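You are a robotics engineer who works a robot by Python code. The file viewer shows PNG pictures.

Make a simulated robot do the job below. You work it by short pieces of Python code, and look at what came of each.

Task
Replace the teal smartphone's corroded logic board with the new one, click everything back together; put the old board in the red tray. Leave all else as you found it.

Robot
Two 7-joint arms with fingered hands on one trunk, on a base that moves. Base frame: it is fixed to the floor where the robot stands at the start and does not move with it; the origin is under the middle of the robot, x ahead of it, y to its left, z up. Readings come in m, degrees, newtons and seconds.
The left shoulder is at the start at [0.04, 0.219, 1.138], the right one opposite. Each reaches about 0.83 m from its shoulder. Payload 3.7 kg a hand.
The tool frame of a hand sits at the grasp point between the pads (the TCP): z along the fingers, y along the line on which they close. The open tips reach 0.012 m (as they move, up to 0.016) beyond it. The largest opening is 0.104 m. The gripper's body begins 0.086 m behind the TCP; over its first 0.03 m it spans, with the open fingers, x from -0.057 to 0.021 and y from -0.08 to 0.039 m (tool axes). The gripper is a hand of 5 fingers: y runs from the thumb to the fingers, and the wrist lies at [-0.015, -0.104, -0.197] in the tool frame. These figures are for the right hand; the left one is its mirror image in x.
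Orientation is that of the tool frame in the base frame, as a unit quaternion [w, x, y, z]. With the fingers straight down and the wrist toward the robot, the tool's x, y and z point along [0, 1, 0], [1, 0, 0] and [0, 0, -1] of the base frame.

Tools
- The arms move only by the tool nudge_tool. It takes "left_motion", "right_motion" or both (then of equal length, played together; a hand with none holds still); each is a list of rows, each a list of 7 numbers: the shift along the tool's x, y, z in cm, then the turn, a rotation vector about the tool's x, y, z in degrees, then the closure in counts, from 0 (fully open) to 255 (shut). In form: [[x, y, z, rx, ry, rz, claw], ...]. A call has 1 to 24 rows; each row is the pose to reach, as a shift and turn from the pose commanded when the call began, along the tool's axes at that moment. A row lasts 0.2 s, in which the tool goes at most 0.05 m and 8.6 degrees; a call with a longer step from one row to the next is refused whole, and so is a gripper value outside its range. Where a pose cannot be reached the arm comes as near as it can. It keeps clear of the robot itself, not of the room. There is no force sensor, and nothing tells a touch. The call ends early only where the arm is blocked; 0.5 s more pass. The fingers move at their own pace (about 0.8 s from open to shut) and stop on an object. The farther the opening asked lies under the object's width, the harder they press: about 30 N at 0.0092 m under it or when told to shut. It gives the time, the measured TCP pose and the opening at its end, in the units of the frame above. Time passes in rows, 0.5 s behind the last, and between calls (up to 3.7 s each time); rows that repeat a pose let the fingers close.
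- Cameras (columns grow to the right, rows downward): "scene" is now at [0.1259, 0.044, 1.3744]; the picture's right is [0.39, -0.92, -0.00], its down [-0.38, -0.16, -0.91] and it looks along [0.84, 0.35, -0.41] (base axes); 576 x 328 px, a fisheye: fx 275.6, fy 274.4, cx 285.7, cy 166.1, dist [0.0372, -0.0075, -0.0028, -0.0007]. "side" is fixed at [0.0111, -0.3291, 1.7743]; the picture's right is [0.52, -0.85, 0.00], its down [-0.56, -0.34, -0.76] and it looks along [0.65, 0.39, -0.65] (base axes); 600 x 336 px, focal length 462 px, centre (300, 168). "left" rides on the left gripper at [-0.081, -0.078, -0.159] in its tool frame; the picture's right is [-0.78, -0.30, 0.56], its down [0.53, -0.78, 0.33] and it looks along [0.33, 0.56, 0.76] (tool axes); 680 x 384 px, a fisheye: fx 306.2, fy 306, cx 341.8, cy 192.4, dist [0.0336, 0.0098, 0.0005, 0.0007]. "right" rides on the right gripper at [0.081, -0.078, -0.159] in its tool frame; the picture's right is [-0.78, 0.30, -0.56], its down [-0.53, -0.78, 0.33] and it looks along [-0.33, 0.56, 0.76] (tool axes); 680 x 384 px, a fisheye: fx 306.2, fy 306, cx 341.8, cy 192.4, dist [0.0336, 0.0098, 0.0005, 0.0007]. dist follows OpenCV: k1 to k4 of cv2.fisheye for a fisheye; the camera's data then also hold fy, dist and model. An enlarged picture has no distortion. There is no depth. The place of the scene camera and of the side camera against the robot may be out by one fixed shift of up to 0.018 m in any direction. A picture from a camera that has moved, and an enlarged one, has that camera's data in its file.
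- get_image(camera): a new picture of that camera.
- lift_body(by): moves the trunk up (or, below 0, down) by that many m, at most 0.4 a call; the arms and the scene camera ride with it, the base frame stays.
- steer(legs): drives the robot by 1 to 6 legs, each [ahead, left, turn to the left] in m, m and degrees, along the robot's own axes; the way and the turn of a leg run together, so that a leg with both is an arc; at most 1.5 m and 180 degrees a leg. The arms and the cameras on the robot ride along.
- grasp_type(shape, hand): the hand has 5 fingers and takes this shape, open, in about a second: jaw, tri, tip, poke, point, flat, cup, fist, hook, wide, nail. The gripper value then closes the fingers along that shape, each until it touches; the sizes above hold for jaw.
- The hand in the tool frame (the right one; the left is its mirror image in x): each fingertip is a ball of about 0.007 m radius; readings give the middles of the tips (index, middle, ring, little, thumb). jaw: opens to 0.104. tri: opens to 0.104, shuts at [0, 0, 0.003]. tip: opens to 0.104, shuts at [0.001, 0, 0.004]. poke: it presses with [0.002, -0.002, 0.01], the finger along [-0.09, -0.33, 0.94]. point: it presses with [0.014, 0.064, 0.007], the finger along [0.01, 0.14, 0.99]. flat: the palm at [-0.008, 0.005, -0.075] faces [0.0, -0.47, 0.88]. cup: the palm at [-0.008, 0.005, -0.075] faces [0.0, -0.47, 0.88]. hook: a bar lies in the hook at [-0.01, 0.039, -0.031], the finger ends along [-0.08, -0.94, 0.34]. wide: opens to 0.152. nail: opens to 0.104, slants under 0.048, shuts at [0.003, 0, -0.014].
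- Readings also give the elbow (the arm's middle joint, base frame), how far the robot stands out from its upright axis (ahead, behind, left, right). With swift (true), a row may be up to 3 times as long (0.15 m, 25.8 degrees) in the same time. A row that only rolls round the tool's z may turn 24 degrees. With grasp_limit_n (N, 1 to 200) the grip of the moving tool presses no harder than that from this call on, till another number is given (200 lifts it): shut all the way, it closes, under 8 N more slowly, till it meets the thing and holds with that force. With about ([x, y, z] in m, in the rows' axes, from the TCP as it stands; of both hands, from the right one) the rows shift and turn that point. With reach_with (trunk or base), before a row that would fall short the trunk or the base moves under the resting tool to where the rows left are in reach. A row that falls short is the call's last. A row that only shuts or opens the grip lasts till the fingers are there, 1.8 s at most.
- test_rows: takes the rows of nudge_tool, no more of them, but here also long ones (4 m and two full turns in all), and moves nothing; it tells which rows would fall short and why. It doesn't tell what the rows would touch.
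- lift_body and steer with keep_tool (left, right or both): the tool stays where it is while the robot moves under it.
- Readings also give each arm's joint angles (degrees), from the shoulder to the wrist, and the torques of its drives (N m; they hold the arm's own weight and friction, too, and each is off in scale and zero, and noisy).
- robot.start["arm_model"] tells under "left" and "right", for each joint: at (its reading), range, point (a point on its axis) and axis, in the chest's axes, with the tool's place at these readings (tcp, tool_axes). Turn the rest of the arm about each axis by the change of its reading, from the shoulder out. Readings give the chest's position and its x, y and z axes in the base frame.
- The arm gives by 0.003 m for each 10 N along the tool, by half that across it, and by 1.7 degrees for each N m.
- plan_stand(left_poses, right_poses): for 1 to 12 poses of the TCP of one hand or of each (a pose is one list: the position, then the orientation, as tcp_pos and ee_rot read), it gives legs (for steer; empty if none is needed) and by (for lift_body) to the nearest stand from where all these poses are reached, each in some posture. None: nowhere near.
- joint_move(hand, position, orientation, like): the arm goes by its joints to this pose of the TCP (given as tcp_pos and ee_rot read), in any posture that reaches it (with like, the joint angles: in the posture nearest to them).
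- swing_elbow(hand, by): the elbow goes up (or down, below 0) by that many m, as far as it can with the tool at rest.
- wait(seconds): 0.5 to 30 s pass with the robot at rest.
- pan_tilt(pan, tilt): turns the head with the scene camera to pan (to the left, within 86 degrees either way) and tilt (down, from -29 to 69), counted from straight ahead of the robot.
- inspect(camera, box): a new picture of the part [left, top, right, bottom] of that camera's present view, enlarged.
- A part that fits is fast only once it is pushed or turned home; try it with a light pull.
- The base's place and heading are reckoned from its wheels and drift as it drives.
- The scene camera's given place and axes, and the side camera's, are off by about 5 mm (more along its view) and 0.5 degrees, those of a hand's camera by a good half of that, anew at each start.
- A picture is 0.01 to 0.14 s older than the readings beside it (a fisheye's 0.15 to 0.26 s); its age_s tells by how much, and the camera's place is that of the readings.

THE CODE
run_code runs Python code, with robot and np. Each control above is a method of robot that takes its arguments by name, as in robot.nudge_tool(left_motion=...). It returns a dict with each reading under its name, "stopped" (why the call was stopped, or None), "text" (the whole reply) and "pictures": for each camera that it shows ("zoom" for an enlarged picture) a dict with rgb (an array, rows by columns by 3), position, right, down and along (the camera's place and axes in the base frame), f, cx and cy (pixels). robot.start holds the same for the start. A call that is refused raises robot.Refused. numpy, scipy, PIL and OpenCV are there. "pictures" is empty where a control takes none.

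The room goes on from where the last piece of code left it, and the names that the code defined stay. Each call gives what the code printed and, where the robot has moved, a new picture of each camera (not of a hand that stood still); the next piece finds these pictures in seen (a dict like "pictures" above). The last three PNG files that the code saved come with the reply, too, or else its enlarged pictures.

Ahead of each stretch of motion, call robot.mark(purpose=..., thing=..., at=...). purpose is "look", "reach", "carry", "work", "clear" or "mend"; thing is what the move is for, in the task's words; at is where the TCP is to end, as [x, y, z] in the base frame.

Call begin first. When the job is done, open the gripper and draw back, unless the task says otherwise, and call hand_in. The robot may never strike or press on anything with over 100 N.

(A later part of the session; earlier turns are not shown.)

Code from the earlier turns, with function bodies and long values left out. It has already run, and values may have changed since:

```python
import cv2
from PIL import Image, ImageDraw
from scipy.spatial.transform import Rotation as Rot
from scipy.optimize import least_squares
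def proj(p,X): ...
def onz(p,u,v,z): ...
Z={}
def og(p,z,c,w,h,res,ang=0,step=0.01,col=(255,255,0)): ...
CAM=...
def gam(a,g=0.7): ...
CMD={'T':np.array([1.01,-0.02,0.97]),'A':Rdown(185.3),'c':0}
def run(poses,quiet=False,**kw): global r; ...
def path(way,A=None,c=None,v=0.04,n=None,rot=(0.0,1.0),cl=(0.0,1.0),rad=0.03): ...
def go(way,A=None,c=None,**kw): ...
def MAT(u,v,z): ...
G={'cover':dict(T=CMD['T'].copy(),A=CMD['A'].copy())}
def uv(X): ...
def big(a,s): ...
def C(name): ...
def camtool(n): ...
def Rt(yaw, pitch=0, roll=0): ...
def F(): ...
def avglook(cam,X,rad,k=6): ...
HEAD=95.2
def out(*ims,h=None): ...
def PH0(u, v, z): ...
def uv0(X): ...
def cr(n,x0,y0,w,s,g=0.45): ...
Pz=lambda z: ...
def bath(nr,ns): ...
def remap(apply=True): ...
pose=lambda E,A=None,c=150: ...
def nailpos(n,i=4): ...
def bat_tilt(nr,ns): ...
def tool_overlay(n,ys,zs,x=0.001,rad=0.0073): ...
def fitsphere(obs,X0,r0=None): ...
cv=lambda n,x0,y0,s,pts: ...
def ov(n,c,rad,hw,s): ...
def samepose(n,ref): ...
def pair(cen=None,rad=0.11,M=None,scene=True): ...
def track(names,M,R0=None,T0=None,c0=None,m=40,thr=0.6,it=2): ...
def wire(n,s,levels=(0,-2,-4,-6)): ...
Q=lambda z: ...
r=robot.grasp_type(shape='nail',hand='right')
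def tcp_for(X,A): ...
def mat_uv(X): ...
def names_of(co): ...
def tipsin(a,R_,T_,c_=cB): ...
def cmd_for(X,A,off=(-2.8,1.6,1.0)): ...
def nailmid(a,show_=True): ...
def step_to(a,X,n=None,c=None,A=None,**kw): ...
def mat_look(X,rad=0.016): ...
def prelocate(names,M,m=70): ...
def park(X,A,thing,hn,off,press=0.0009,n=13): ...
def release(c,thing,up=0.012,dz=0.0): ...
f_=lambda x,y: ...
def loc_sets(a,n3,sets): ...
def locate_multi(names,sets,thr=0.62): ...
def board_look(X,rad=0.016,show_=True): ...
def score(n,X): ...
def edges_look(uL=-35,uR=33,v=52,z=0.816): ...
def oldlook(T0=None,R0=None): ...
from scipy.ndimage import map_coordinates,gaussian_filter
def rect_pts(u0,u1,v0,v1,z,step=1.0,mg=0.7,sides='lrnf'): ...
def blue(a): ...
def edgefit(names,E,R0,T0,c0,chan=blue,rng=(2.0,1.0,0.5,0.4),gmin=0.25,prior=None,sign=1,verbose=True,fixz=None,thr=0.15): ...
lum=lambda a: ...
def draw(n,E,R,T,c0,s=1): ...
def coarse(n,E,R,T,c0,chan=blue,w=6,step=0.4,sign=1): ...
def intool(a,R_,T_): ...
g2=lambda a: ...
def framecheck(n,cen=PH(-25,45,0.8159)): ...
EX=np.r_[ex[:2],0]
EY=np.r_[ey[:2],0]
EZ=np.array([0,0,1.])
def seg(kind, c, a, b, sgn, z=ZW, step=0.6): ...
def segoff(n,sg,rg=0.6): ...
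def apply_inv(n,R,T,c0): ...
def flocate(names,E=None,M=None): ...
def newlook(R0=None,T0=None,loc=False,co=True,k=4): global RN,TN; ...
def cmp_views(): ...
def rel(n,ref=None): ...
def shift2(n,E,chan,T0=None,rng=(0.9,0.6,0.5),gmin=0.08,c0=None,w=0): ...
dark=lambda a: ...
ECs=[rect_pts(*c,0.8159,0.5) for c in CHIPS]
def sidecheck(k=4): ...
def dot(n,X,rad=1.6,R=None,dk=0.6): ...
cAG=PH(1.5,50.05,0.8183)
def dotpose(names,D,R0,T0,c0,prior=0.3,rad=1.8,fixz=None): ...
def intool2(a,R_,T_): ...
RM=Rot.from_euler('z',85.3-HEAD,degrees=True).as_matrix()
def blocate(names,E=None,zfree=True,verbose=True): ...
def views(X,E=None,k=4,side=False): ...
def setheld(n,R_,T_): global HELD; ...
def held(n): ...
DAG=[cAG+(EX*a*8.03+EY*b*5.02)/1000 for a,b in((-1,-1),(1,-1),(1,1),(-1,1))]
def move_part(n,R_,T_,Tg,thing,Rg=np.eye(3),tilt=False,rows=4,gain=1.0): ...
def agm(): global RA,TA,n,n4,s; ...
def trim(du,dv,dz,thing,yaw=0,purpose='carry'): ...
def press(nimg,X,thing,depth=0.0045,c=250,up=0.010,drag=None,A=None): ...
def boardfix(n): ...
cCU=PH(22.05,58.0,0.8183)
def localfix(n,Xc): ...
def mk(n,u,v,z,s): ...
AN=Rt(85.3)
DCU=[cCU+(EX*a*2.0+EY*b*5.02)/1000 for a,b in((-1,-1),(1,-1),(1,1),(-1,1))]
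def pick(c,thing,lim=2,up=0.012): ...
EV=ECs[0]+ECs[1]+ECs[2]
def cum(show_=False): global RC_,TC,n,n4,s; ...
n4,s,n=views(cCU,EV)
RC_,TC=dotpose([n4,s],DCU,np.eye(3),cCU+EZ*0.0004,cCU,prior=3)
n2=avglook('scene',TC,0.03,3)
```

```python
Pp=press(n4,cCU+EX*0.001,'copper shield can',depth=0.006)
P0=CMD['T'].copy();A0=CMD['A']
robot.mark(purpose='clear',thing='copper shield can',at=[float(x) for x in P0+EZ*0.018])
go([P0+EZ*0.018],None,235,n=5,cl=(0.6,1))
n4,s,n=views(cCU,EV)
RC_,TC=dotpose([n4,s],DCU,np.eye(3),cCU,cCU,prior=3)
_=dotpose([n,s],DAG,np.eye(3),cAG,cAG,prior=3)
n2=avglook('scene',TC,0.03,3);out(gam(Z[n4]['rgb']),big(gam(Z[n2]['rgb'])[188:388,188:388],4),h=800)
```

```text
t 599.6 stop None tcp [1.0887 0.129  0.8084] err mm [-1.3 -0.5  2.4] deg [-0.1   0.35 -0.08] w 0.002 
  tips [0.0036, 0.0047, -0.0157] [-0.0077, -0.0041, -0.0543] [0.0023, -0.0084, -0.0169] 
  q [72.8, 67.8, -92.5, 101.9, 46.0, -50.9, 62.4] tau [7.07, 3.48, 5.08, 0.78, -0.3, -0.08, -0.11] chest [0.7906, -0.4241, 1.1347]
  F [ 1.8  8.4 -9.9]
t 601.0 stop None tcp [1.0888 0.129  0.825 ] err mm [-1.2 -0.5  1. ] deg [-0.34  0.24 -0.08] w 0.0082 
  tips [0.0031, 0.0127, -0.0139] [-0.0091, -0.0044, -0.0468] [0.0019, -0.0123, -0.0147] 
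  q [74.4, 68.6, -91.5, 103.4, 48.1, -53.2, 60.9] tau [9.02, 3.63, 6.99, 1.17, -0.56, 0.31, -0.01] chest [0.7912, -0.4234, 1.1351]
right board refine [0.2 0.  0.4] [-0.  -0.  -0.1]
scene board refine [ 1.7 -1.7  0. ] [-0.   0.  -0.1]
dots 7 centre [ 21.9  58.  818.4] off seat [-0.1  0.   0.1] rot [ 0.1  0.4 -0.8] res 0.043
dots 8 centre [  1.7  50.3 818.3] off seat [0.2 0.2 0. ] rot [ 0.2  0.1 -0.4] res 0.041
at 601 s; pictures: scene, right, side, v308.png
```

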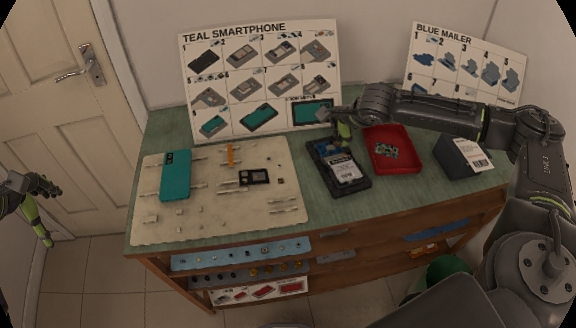

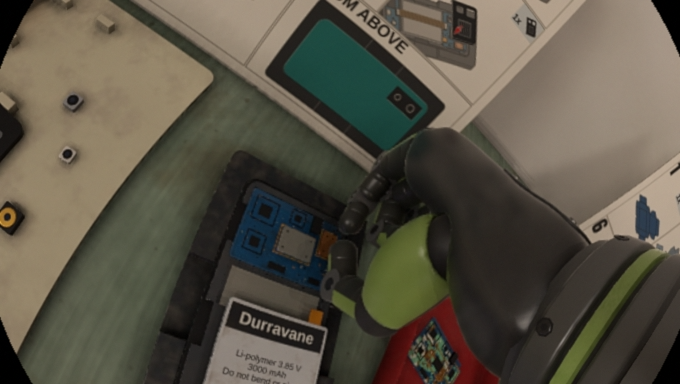

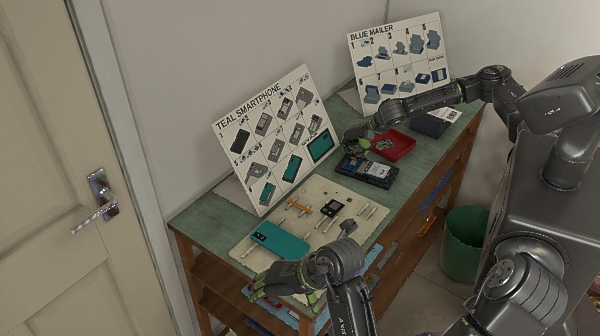

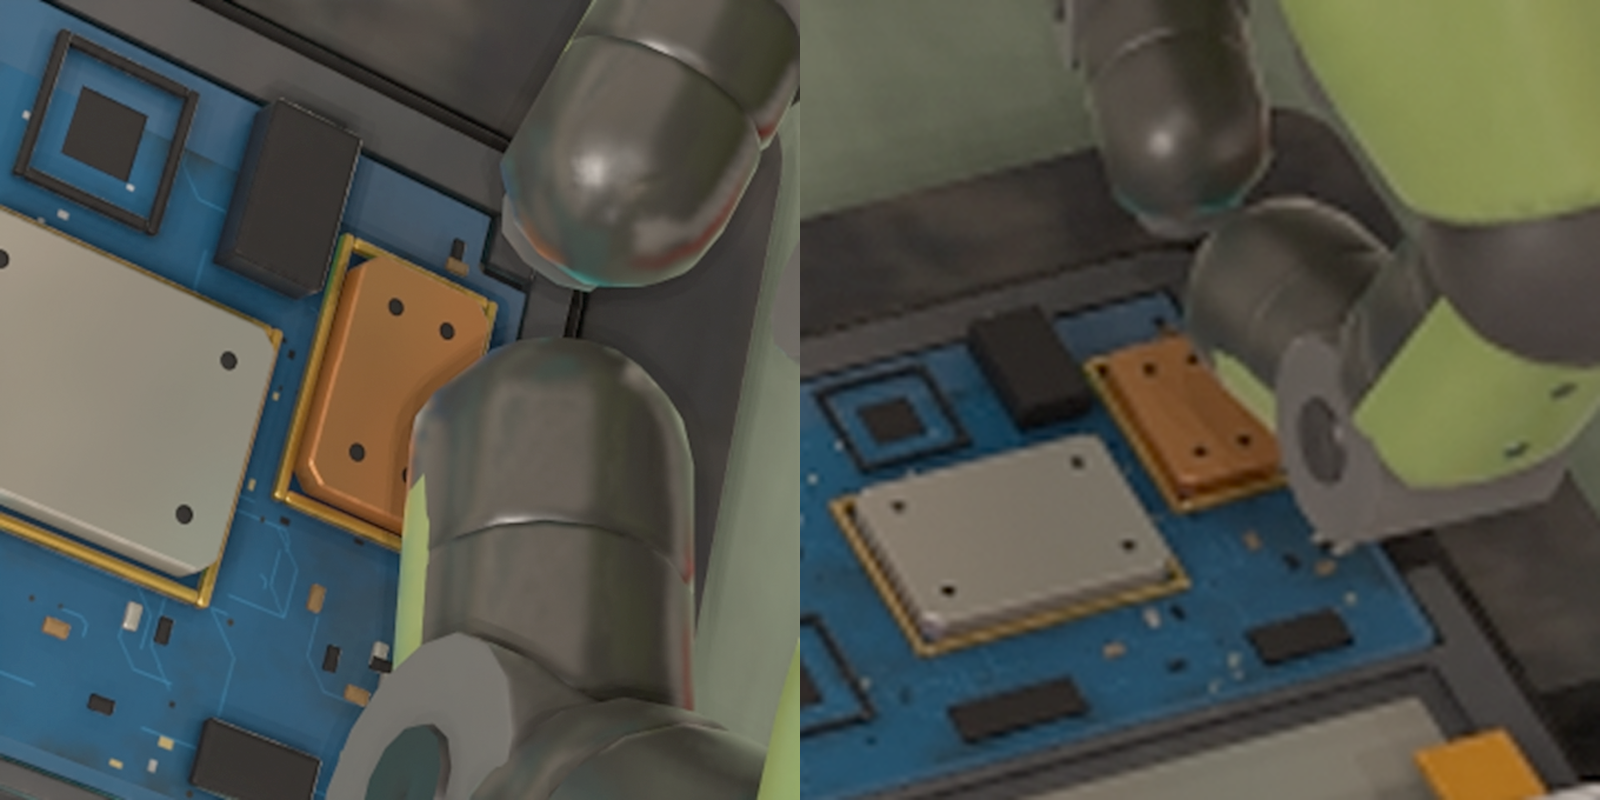

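```python
print(G['front_rest'],G['grey_rest'],G['gold_rest'])
P=G['front_rest']['T']+EZ*0.014
robot.mark(purpose='reach',thing='front camera',at=[float(x) for x in P])
go([CMD['T']+[-0.01,0,0.012],np.r_[P[:2],0.836],P],AN,229,n=13,rad=0.02,grasp_limit_n=2)
XF=MAT(168,35,0.8075)
n4=avglook('right',XF,0.016,4);n1=avglook('side',XF,0.03,4)
out(gam(Z[n4]['rgb']),gam(og(C(n4),0.8075,XF,0.024,0.024,0.00003,85.3,0.002)),gam(Z[n1]['rgb'])[:,130:470],h=640)
```

```text
{'T': array([0.9301, 0.1045, 0.7957]), 'A': array([[-0.9966,  0.0819,  0.    ],
       [ 0.0819,  0.9966,  0.    ],
       [ 0.    ,  0.    , -1.    ]]), 'img': ('z986', 'z987')} {'T': array([0.9062, 0.1341, 0.7954]), 'A': array([[-0.0819, -0.9966,  0.    ],
       [-0.9966,  0.0819,  0.    ],
       [ 0.    ,  0.    , -1.    ]])} {'T': array([0.9202, 0.0582, 0.7968]), 'A': array([[-0.9966,  0.0819,  0.    ],
       [ 0.0819,  0.9966,  0.    ],
       [ 0.    ,  0.    , -1.    ]]), 'img': ('z861', 'z862')}
t 604.6 stop None tcp [0.9284 0.1038 0.8099] err mm [-1.7 -0.7  0.2] deg [0.12 0.11 0.11] w 0.0105 
  tips [0.0027, 0.0132, -0.0137] [-0.0091, -0.0044, -0.0468] [0.0015, -0.013, -0.015] 
  q [71.9, 47.8, -91.9, 109.6, 35.7, -72.6, 84.0] tau [10.62, 2.81, 6.7, 2.32, -0.8, 0.04, 0.02] chest [0.7901, -0.4225, 1.1373]
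scaled by 0.9964
at 605 s; pictures: scene, right, side, v309.png
```

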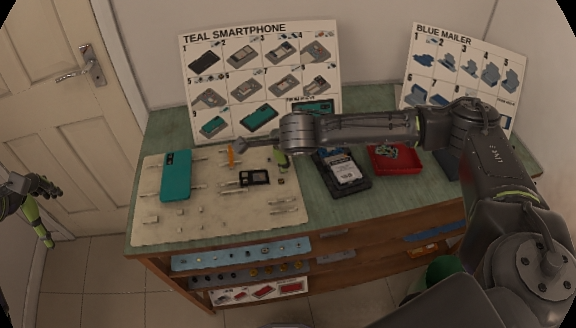

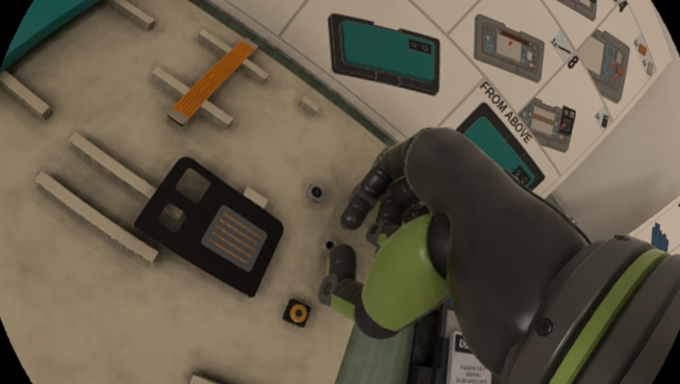

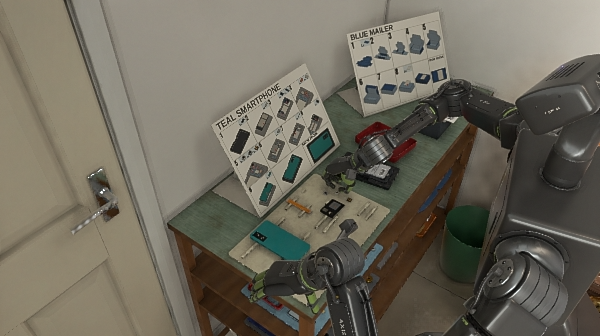

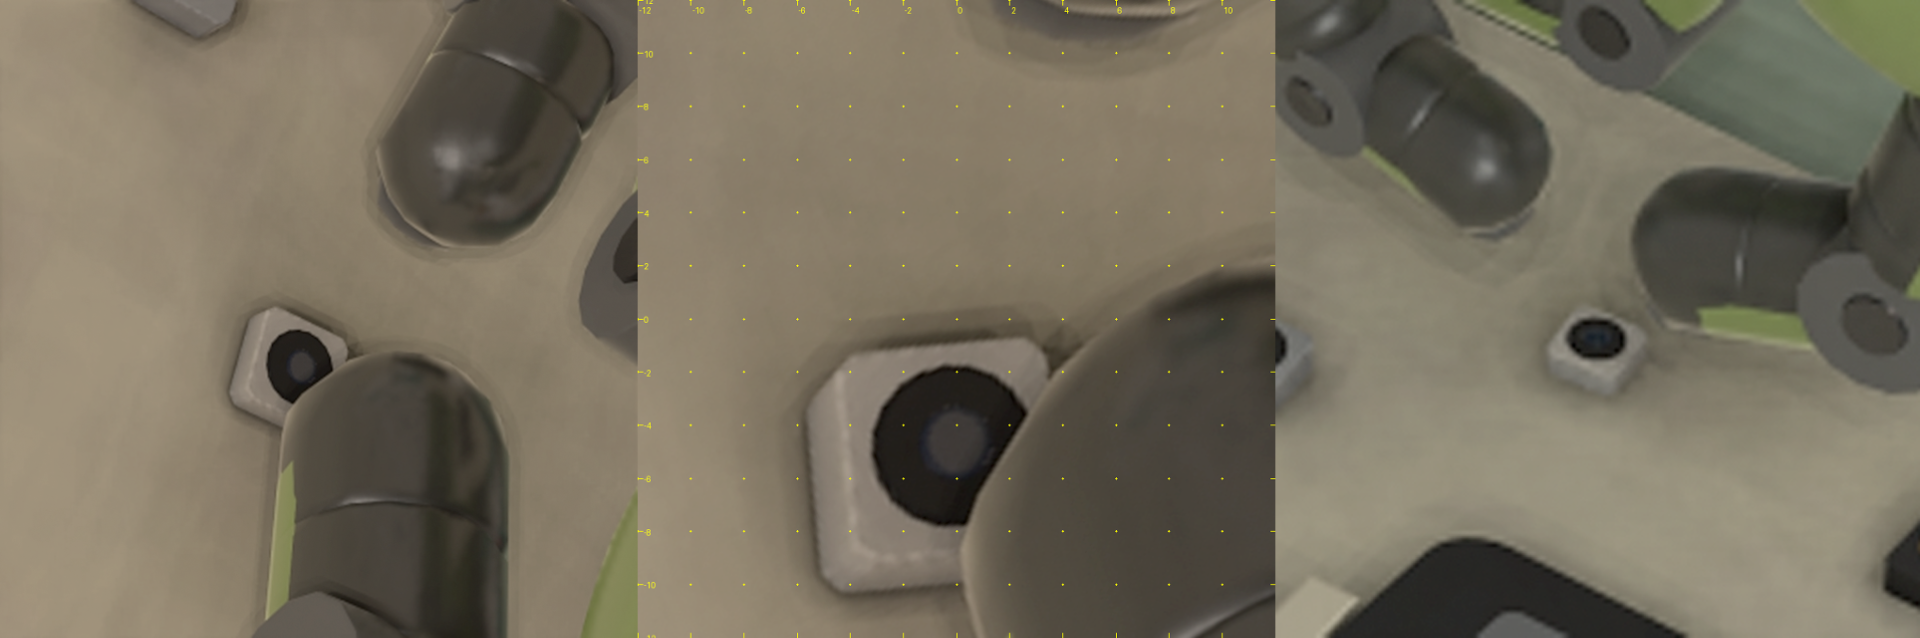

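```python
def circ(c,rad,k=48): return [(c+(EX*np.cos(a)+EY*np.sin(a))*rad/1000,EX*np.cos(a)+EY*np.sin(a)) for a in np.arange(k)*2*np.pi/k]
def discfit(n,X,rad,sign=1,chan=lum,w=2.0,gmin=0.35,verbose=False):
    """centre of a disc of about this radius on the plane of X, seen in picture n"""
    X=np.array(X,float);E=circ(X,rad)
    if w: X=coarse(n,E,np.eye(3),X,X,chan,w,0.25,sign)
    p=C(n);g=gaussian_filter(chan(Z[n]['rgb']),1.0);R_=rad
    for rg in (0.6,0.4):
        a=np.arange(72)*2*np.pi/72;N=EX*np.cos(a)[:,None]+EY*np.sin(a)[:,None];s=np.arange(-rg-.2,rg+.201,0.04)
        q=proj(p,X+N[:,None]*(R_+s)[None,:,None]/1000);v=map_coordinates(g,[q[...,1],q[...,0]],order=1,mode='nearest');d=sign*(v[:,10:]-v[:,:-10]);sm=s[5:-5];pts=[]
        for i in range(72):
            j=np.argmax(d[i])
            if d[i,j]<gmin or j in(0,len(sm)-1): continue
            wv=np.clip(d[i]-0.6*d[i,j],0,None)*(abs(sm-sm[j])<0.3);pts.append((R_+(wv*sm).sum()/wv.sum())*np.array([np.cos(a[i]),np.sin(a[i])]))
        if len(pts)<12: print('disc: few',len(pts));return None
        pts=np.array(pts);o=least_squares(lambda x:np.r_[np.linalg.norm(pts-x[:2],axis=1)-x[2],(x[2]-rad)*1.0],[0,0,R_],loss='cauchy',f_scale=0.04)
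        X=X+(EX*o.x[0]+EY*o.x[1])/1000;R_=o.x[2]
    if verbose: print('disc',CAM[n],len(pts),uv(X),'r',round(R_,3))
    return X
t,A=camtool(n4);zc=t[2]-0.0012
X0=onz(C(n4),*proj(C(n4),MAT(167.8,30.25,0.8075)),zc)
TF=discfit(n4,X0,3.0,verbose=True);Xc=intool2(n4,RM,TF)
d=CMD['A']@(Xc-[3.7,-0.7,-9.5])/1000;A2=Rt(90.5)
P=CMD['T']+d+(CMD['A']-A2)@np.array([3.7,-0.7,0])/1000
robot.mark(purpose='reach',thing='front camera',at=[float(x) for x in P])
run(path([CMD['T']+(P-CMD['T'])*[1,1,0.25],P],A2,n=6,rad=0.003,rot=(0,0.5))+[(P,A2,229)]);F()
def tipview(X,rad,zin,r0=0.016,**kw):
    global n4
    n4=avglook('right',X,r0,4);t,A=camtool(n4);X0=t+A@np.array([3.7,-0.7,zin])/1000
    T=discfit(n4,X0,rad,verbose=True,w=3.5,**kw);intool2(n4,RM,T);return T
TF=tipview(TF,3.0,-9.5)
n1=avglook('side',TF,0.03,4);out(gam(Z[n4]['rgb']),gam(og(C(n4),TF[2],TF,0.024,0.024,0.00003,90.5,0.002)),gam(Z[n1]['rgb'])[:,130:470],h=640)
```

```text
disc right 54 [-138.8   37.9  808.1] r 3.029
centre in tool [ 2.93 -3.03  1.21] u axis [-1.    -0.002 -0.002] v axis [-0.002  1.    -0.001]
t 606.2 stop None tcp [0.9283 0.1005 0.7992] err mm [-2.3 -2.   0.2] deg [-0.11 -0.   -0.27] w 0.0105 
  tips [0.0027, 0.0132, -0.0137] [-0.0091, -0.0044, -0.0468] [0.0015, -0.013, -0.015] 
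  q [70.8, 49.0, -92.6, 109.2, 34.9, -67.8, 79.9] tau [10.66, 2.03, 6.66, 1.7, -0.79, 0.05, 0.03] chest [0.7901, -0.4226, 1.1373]
  F [ 0.   7.1 -2.6]
disc right 72 [-140.2   39.1  808.1] r 3.02
centre in tool [ 4.8  -0.09 -9.5 ] u axis [-0.996 -0.088  0.001] v axis [-0.088  0.996 -0.004]
scaled by 0.9964
at 606 s; pictures: scene, right, side, v310.png
```

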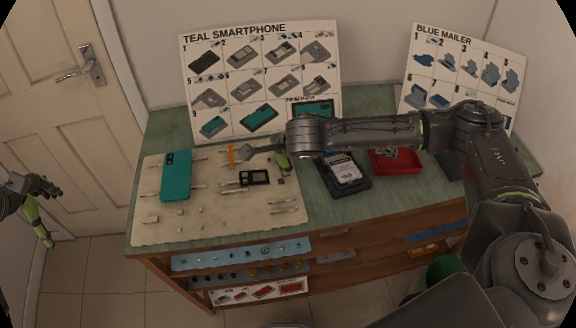

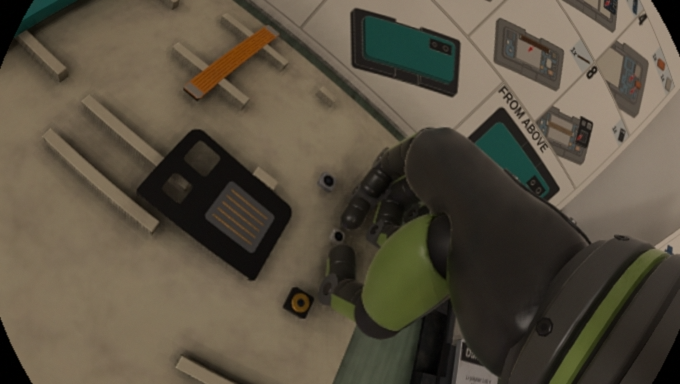

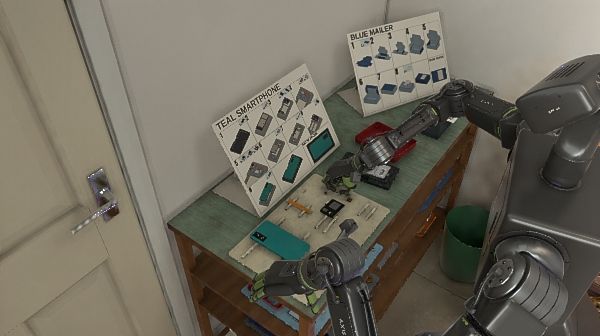

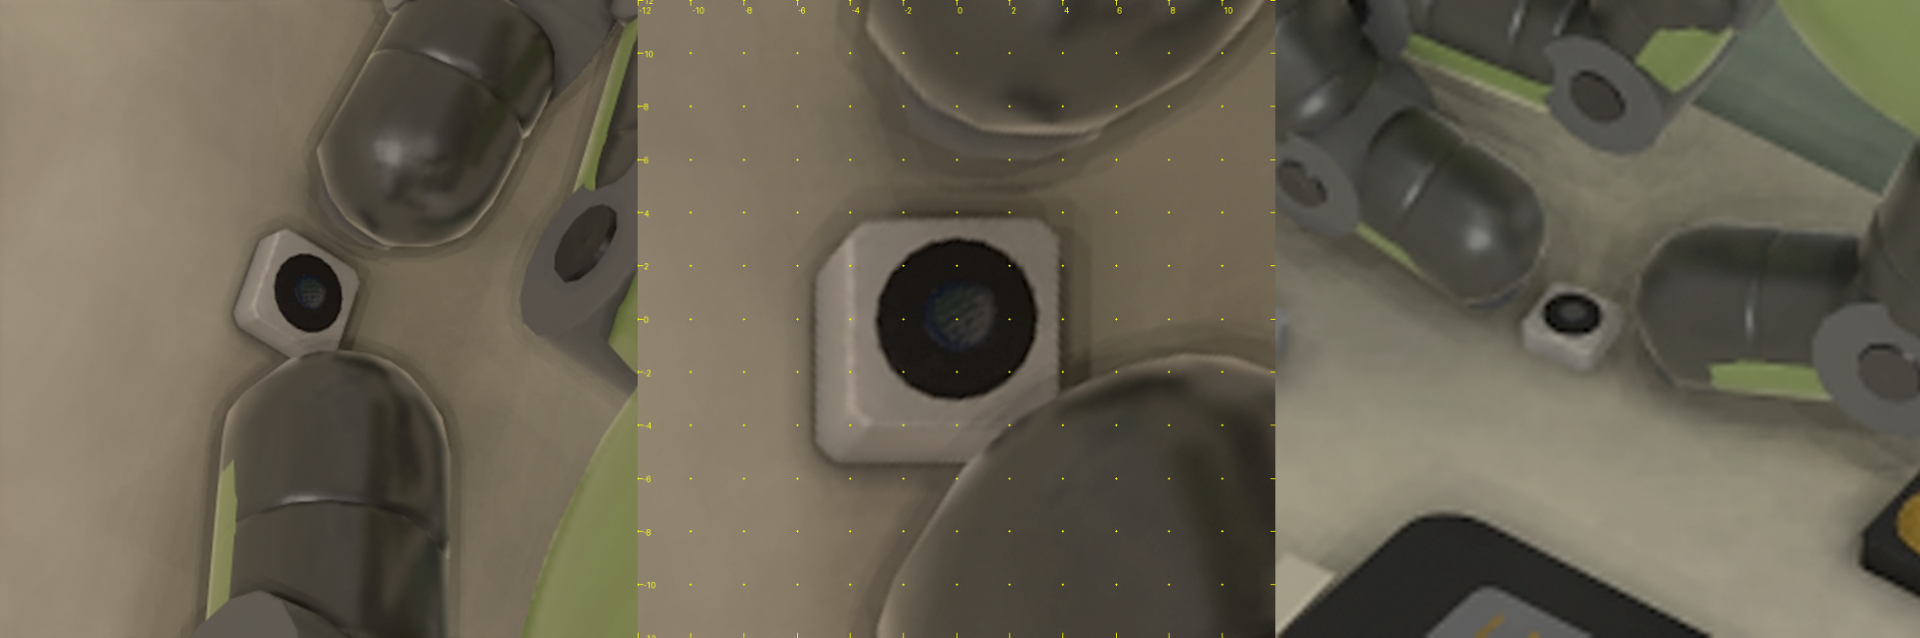

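```python
P=CMD['T']+CMD['A']@np.array([1.2,0.4,0.1])/1000;A2=CMD['A']
robot.mark(purpose='reach',thing='front camera',at=[float(x) for x in P])
run([(P,A2,229)])
TF=tipview(TF,3.0,-9.5)
out(gam(Z[n4]['rgb']),gam(og(C(n4),TF[2],TF,0.024,0.024,0.00003,90.5,0.002)),h=640)
```

```text
t 606.7 stop None tcp [0.9274 0.1037 0.7998] err mm [-2.   0.8  0.9] deg [-0.11 -0.   -0.27] w 0.0105 
  tips [0.0027, 0.0132, -0.0137] [-0.0091, -0.0044, -0.0468] [0.0015, -0.013, -0.015] 
  q [70.8, 48.7, -92.5, 108.8, 35.0, -67.8, 79.8] tau [10.82, 2.08, 6.83, 1.97, -0.72, 0.0, 0.0] chest [0.7901, -0.4225, 1.1373]
disc right 72 [-140.    40.5  806.7] r 3.045
centre in tool [ 3.66  0.39 -9.51] u axis [-0.996 -0.087  0.001] v axis [-0.087  0.996 -0.005]
at 607 s; pictures: scene, side, v311.png
```

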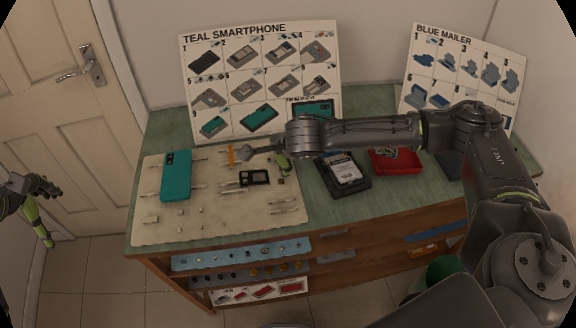

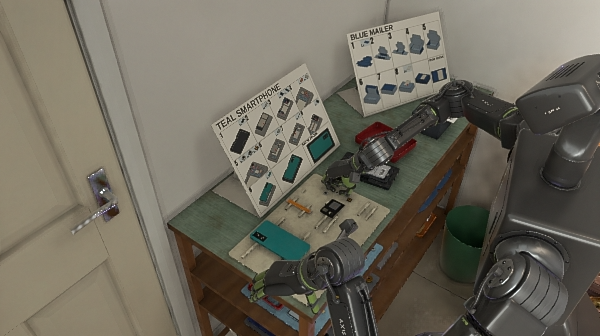

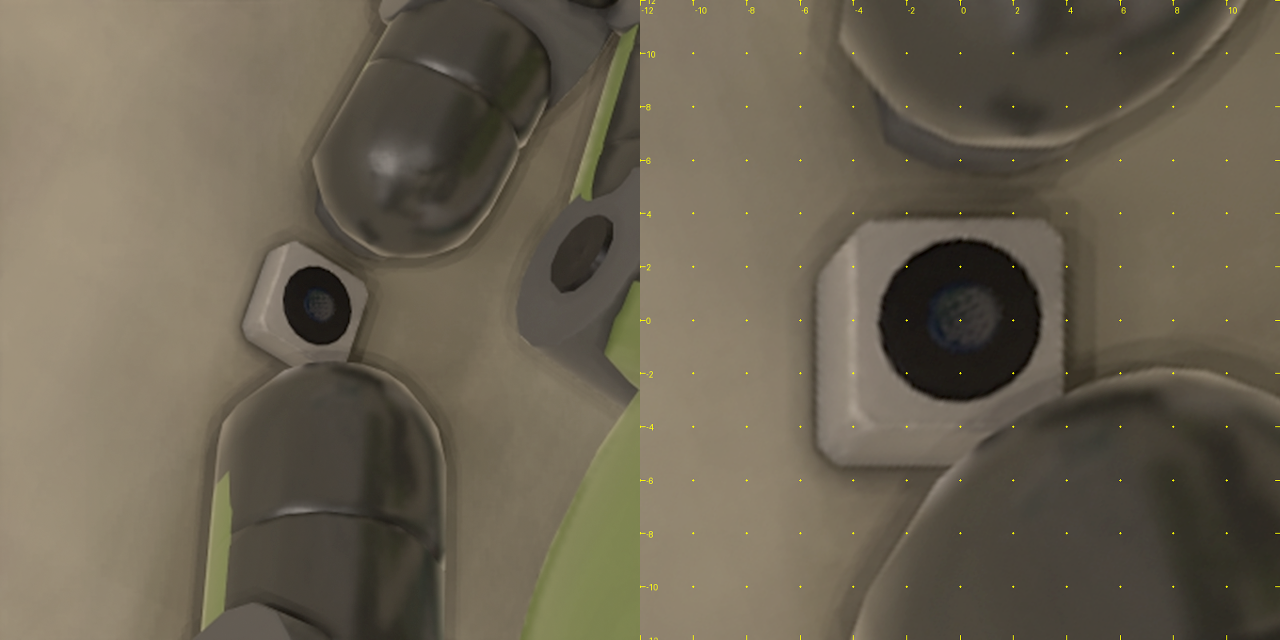

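```python
import inspect as _i
pick(252,'front camera')
TFh=tipview(TF+EZ*0.012,3.0,-9.5)
out([n4]) if False else None
```

```text
t 610.0 stop None tcp [0.9266 0.1034 0.8118] err mm [-2.8  0.5  0.9] deg [-0.11 -0.   -0.16] w 0.0029 
  tips [0.0042, 0.0085, -0.0142] [-0.0089, -0.0036, -0.0512] [0.0026, -0.0098, -0.015] 
  q [71.9, 49.1, -91.7, 109.9, 36.5, -69.0, 79.1] tau [11.2, 2.91, 6.91, 1.73, -0.66, 0.08, -0.03] chest [0.7901, -0.4226, 1.1373]
disc right 48 [-142.3   39.2  821. ] r 3.064
centre in tool [ 5.01 -1.07 -9.5 ] u axis [-0.996 -0.086  0.   ] v axis [-0.086  0.996 -0.002]
at 610 s; pictures: scene, right, side, 2513_zoom.png, 2514_zoom.png, 2515_zoom.png
```

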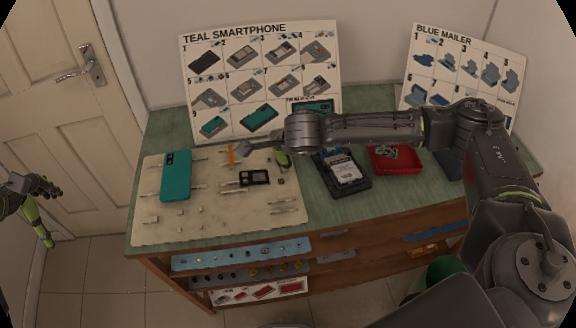

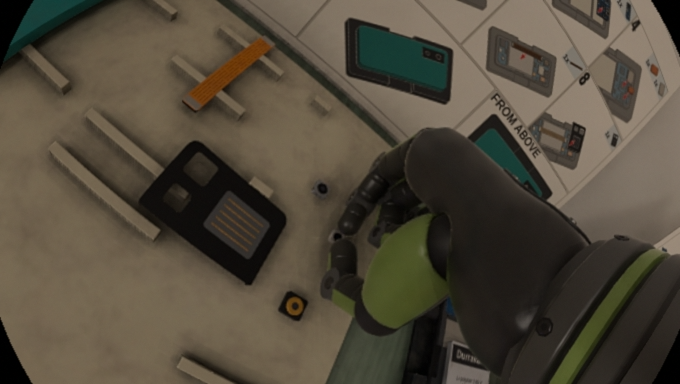

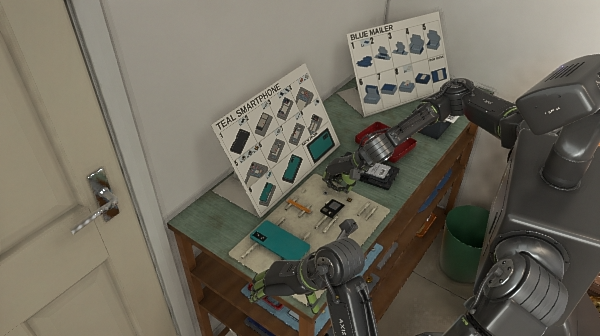

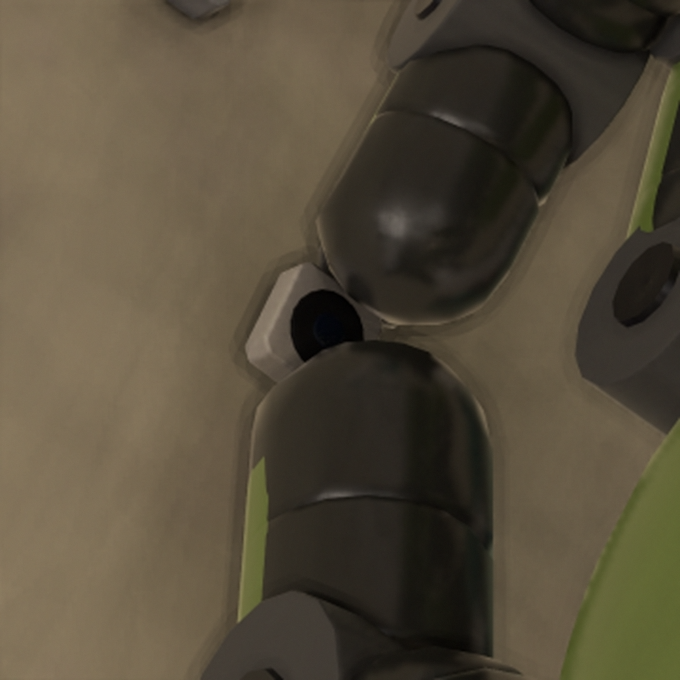

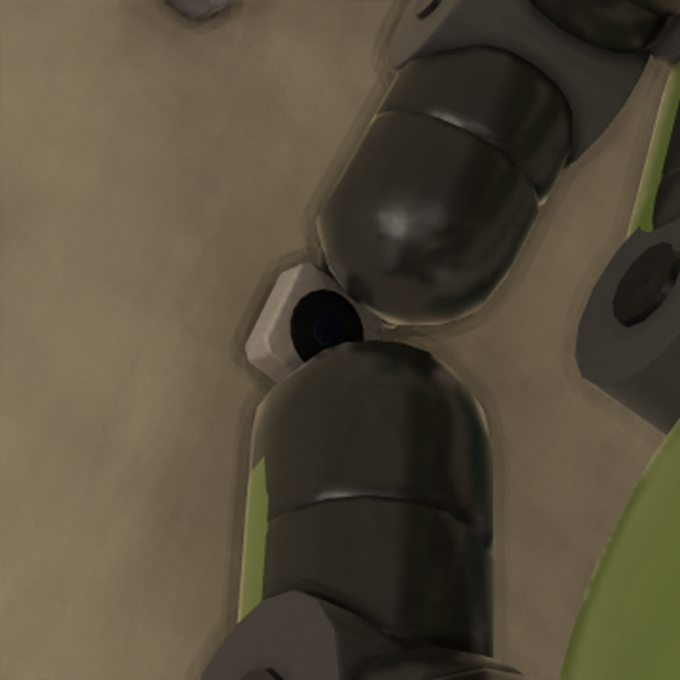

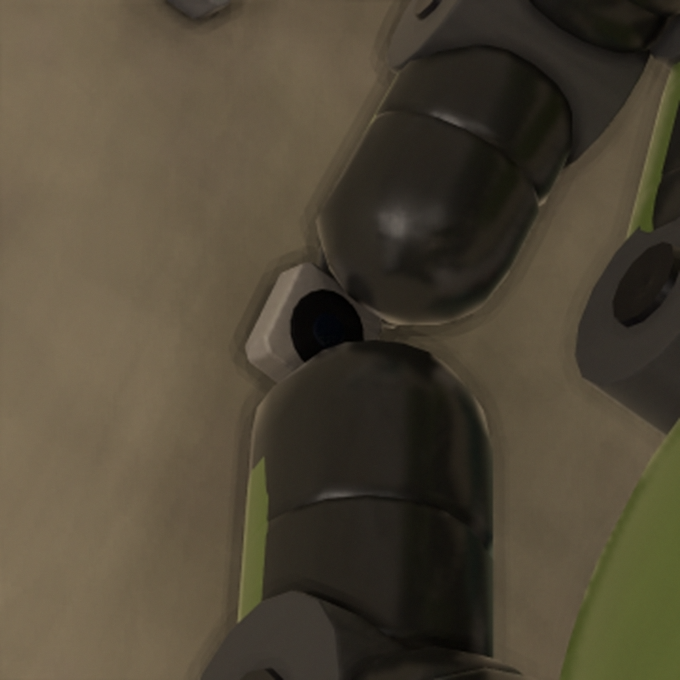

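```python
n5=avglook('right',TFh,0.009,6)
s5=avglook('scene',TFh,0.03,6);d5=avglook('side',TFh,0.04,6)
out(gam(Z[n5]['rgb']),gam(Z[s5]['rgb']),gam(Z[d5]['rgb']),h=640)
print({k:v for k,v in r.items() if 'right' in k and 'tip' in k or 'open' in k})
```

```text
scaled by 0.7927
{'right_fingertips': [[0.0042, 0.0085, -0.0142], [-0.0089, -0.0036, -0.0512], [-0.0258, -0.0068, -0.0581], [-0.0376, -0.0066, -0.0645], [0.0026, -0.0098, -0.015]]}
at 610 s; pictures: v312.png
```

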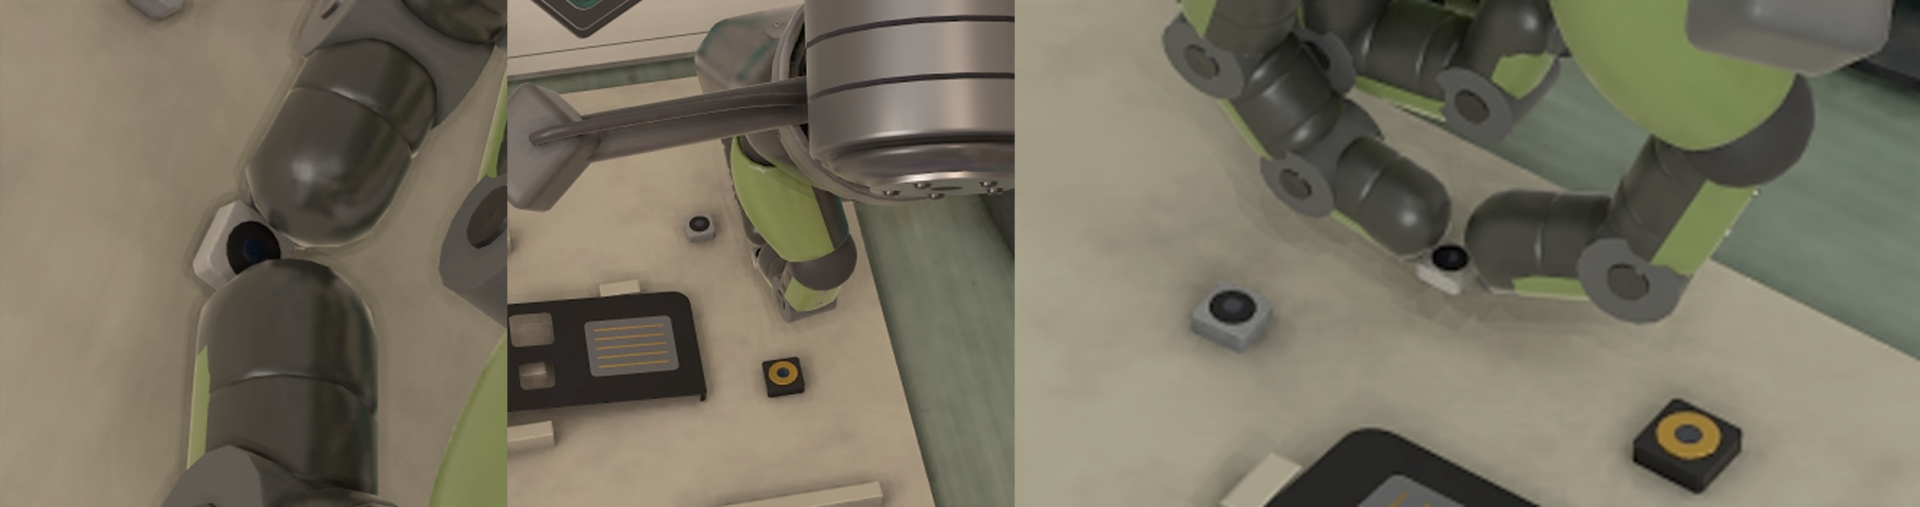

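```python
def crop(n,X,rad,s=4):
    p=C(n);q=proj(p,X);h=int(rad/np.linalg.norm(X-p['position'])*p['f']);im=gam(Z[n]['rgb'])
    x,y=int(q[0]),int(q[1]);return cv2.resize(im[max(0,y-h):y+h,max(0,x-h):x+h],(640,640),interpolation=cv2.INTER_CUBIC)
def boxE(T,R,w,h,ch=0.0):
    o=[]
    for z in (0,-h):
        for a in np.linspace(-w/2,w/2,17):
            for b in (-w/2,w/2):
                o+= [(T+R@(EX*a+EY*b+EZ*z)/1000,EX),(T+R@(EX*b+EY*a+EZ*z)/1000,EX)]
    return o
def ov(n,E,X,rad,S=640,col=(255,0,0)):
    p=C(n);q=proj(p,X);h=rad/np.linalg.norm(X-p['position'])*p['f'];k=S/(2*h)
    M=np.array([[k,0,S/2-k*q[0]],[0,k,S/2-k*q[1]]]);im=Image.fromarray(cv2.warpAffine(gam(Z[n]['rgb']),M,(S,S),flags=cv2.INTER_CUBIC));d=ImageDraw.Draw(im)
    if len(E):
        for qq in proj(p,np.array([e[0] for e in E])): x,y=(qq-q)*k+S/2;d.ellipse([x-1,y-1,x+1,y+1],fill=col)
    return np.array(im)
t,A=camtool(n5);RH=Rot.from_euler('z',90.5-HEAD,degrees=True).as_matrix()
Tn=discfit(n5,TFh,3.0,verbose=True)
out(ov(n5,boxE(Tn,RH,8.1,3.0)+circ(Tn,3.0),Tn,0.010),ov(n5,[],Tn,0.010),ov(d5,[],Tn,0.018))
```

```text
disc right 48 [-142.3   39.2  821. ] r 3.062
at 610 s; pictures: v313.png
```

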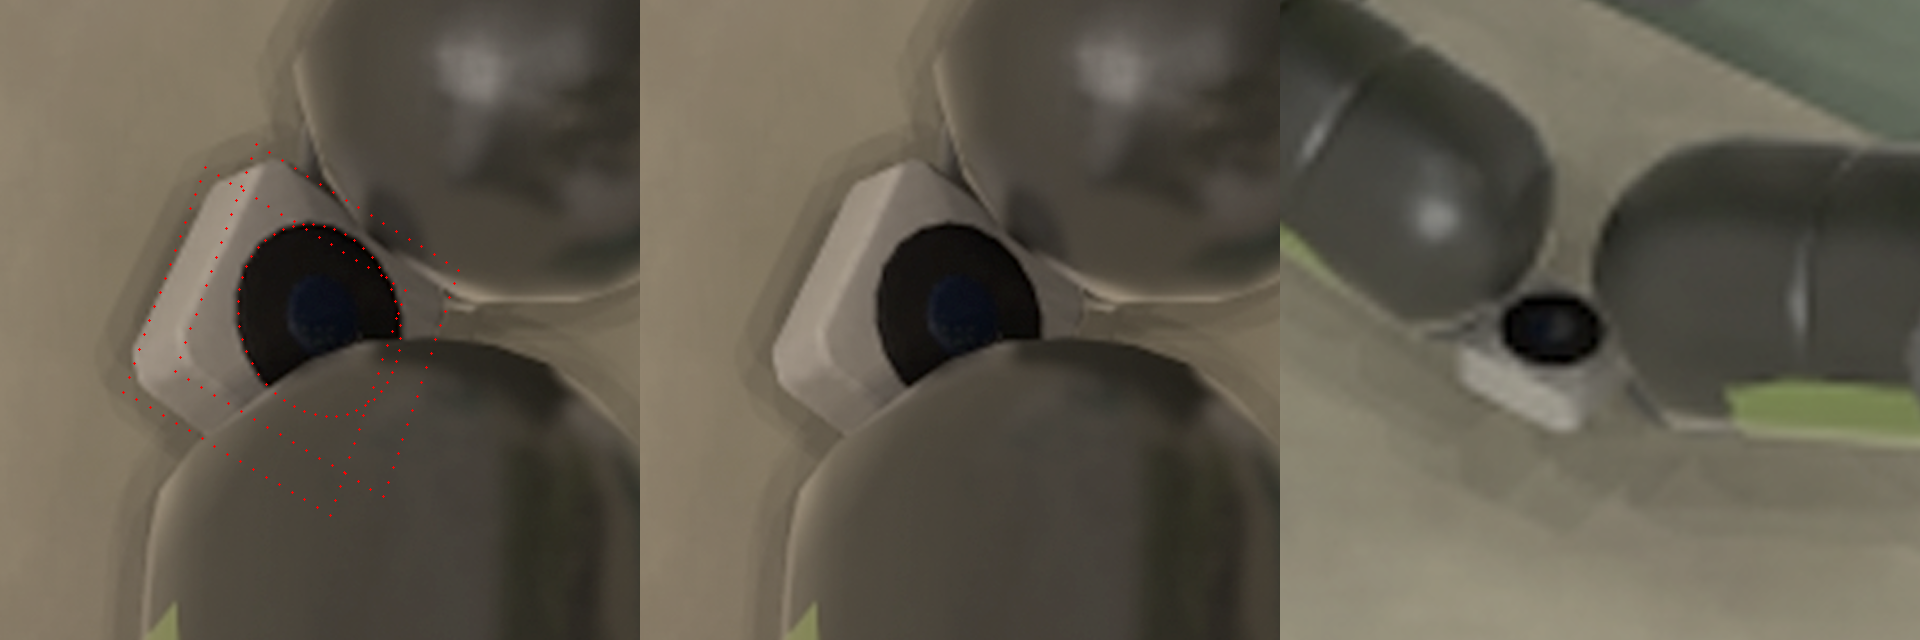

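```python
def sq(T,w,z,sides,mg=1.0,step=0.4,lim={}):
    o=[]
    for s in sides:
        a0,a1=lim.get(s,(-w/2+mg,w/2-mg))
        for a in np.arange(a0,a1+1e-6,step):
            d={'l':(-w/2,a,-EX),'r':(w/2,a,EX),'n':(a,-w/2,-EY),'f':(a,w/2,EY)}[s]
            o.append((T+(EX*d[0]+EY*d[1]+EZ*z)/1000,d[2]))
    return o
def camE(T,w=8.1,h=3.0,dz=0.0):
    E=sq(T,w,-dz,'l')+sq(T,w,-h,'l')+sq(T,w,-h,'n',lim={'n':(-3,-0.5)})+sq(T,w,-dz,'f',lim={'f':(-3,-1)})+sq(T,w,-dz,'n',lim={'n':(-3,-1.4)})
    return E+[e for e in circ(T,3.0,72) if not (e[1]@EY<-0.55 and e[1]@EX>-0.45) and not(e[1]@EY>0.8)]
for yw in (-4,-8,-12):
    R0=Rot.from_euler('z',yw-2.8,degrees=True).as_matrix()
    E=camE(Tn);R_,T_=edgefit([n5],E,R0,Tn,Tn,lum,(0.6,0.4,0.3),0.05,prior=5,sign=0,fixz=Tn[2])
Em=[((e[0]-Tn)@R_.T+T_,e[1]) for e in E]
out(ov(n5,Em,Tn,0.008),ov(n5,boxE(T_,R_,8.1,3.0),Tn,0.008),ov(d5,[],Tn,0.014))
print(sorted(k for k in G))
```

```text
edgefit 78 pts, inl 61 centre [-142.3   39.2  821. ] moved [0. 0. 0.] rot [ 2.5 -1.6 -7.3] res 0.045
edgefit 78 pts, inl 62 centre [-142.3   39.2  821. ] moved [0. 0. 0.] rot [ 2.5 -1.6 -7.3] res 0.045
edgefit 79 pts, inl 62 centre [-142.3   39.2  821. ] moved [0. 0. 0.] rot [ 2.3 -1.6 -7.3] res 0.047
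['ag', 'ag2', 'ag_rest', 'bat', 'bat2', 'bat3', 'bat4', 'bat5', 'bat_ok', 'bat_park', 'brk', 'cover', 'cover_rest', 'cu', 'cu2', 'cu_rest', 'flex', 'flex_rest', 'flexplug', 'front', 'front2', 'front_rest', 'gold', 'gold2', 'gold_rest', 'grey', 'grey2', 'grey_rest']
at 610 s; pictures: v314.png
```

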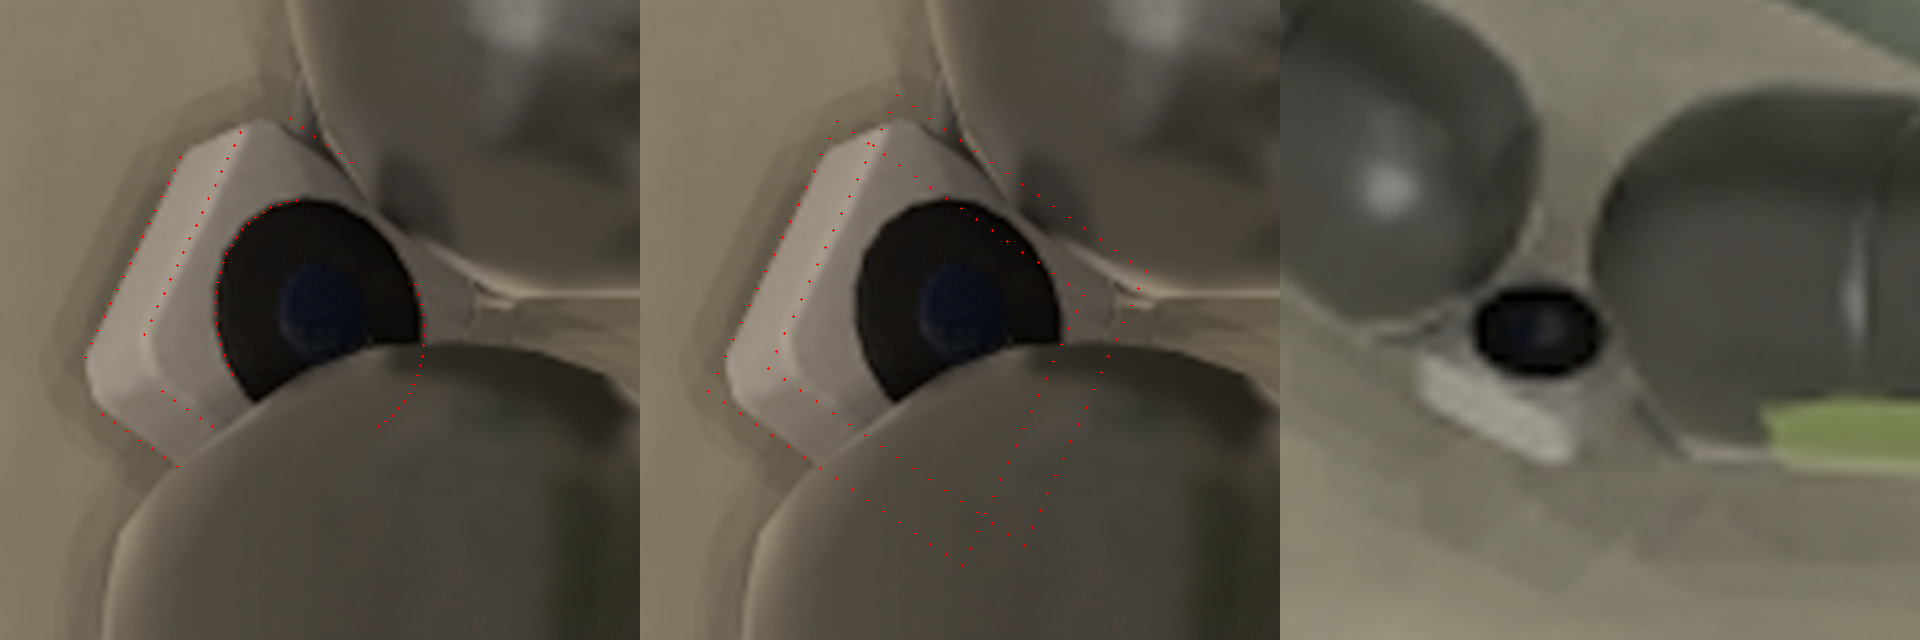

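```python
def camE(T,w=8.1,h=3.0,dz=0.0):
    E=sq(T,w,-dz,'l')+sq(T,w,-h,'l')+sq(T,w,-h,'n',step=0.25,lim={'n':(-2.7,-0.7)})+sq(T,w,-dz,'f',step=0.25,lim={'f':(-2.7,-0.7)})+sq(T,w,-dz,'n',step=0.25,lim={'n':(-2.7,-1.4)})+sq(T,w,-dz,'r',step=0.25,lim={'r':(1.8,2.8)})
    return E+[e for e in circ(T,3.05,72) if not (e[1]@EY<-0.2 and e[1]@EX>-0.45) and not(e[1]@EY>0.8)]
R0=Rot.from_euler('z',-7.3,degrees=True).as_matrix()
for w in (7.0,7.3,7.6,7.9):
  for h in (3.0,3.4):
    print(w,h,end=' ');E=camE(Tn,w,h,0.1);R_,T_=edgefit([n5],E,R0,Tn,Tn,lum,(0.4,0.3,0.25),0.03,prior=5,sign=0,fixz=Tn[2],thr=0.08)
E=camE(Tn,7.3,3.4,0.1);R_,T_=edgefit([n5],E,R0,Tn,Tn,lum,(0.4,0.3,0.25),0.03,prior=5,sign=0,fixz=Tn[2])
Em=[((e[0]-Tn)@R_.T+T_,e[1]) for e in E]
out(ov(n5,Em,Tn,0.008),ov(n5,boxE(T_,R_,7.3,3.4),Tn,0.008))
print([ (np.round(uv(np.min([e[0] for e in E_],0)),2),np.round(np.min([uv(e[0]) for e in E_],0),2),np.round(np.max([uv(e[0]) for e in E_],0),2)) for E_ in ECs])
```

```text
7.0 3.0 edgefit 47 pts, inl 39 centre [-142.4   39.2  821. ] moved [-0.1  0.   0. ] rot [ 3.3  2.  -9.7] res 0.022
7.0 3.4 edgefit 55 pts, inl 49 centre [-142.5   38.9  821. ] moved [-0.2 -0.3  0. ] rot [ -4.3   5.6 -10.4] res 0.022
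7.3 3.0 edgefit 64 pts, inl 47 centre [-142.4   39.2  821. ] moved [-0.1  0.   0. ] rot [5.6 2.6 0.3] res 0.048
7.3 3.4 edgefit 80 pts, inl 56 centre [-142.4   39.1  821. ] moved [-0.1 -0.1  0. ] rot [ 0.7  2.2 -7.9] res 0.041
7.6 3.0 edgefit 85 pts, inl 64 centre [-142.5   39.   821. ] moved [-0.2 -0.2  0. ] rot [ 3.2  2.7 -6.8] res 0.029
7.6 3.4 edgefit 82 pts, inl 77 centre [-142.4   39.2  821. ] moved [-0.1  0.   0. ] rot [ 0.8 -0.1 -8.6] res 0.019
7.9 3.0 edgefit 85 pts, inl 77 centre [-142.3   39.2  821. ] moved [0. 0. 0.] rot [ 2.9  2.  -7.2] res 0.026
7.9 3.4 edgefit 80 pts, inl 70 centre [-142.2   39.3  821. ] moved [0.1 0.1 0. ] rot [ 5.6 -1.2 -6.4] res 0.027
edgefit 80 pts, inl 80 centre [-142.4   39.1  821. ] moved [-0.1 -0.1  0. ] rot [ 0.7  2.2 -7.9] res 0.041
[(array([-26.7,  58.5, 815.9]), array([-26.3,  58.4, 815.9]), array([-18.7,  66. , 815.9])), (array([-25.7,  39.3, 815.9]), array([-25.5,  39.2, 815.9]), array([-19.7,  45.1, 815.9])), (array([ -4. ,  64.4, 815.9]), array([ -3.8,  64.3, 815.9]), array([  0.8,  69. , 815.9])), (array([ -5.5,  45.4, 815.9]), array([ -5.1,  45.4, 815.9]), array([  8.1,  54.8, 815.9])), (array([ 18.7,  53.4, 815.9]), array([ 19.1,  53.3, 815.9]), array([ 25. ,  62.7, 815.9]))]
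at 610 s; pictures: v315.png
```

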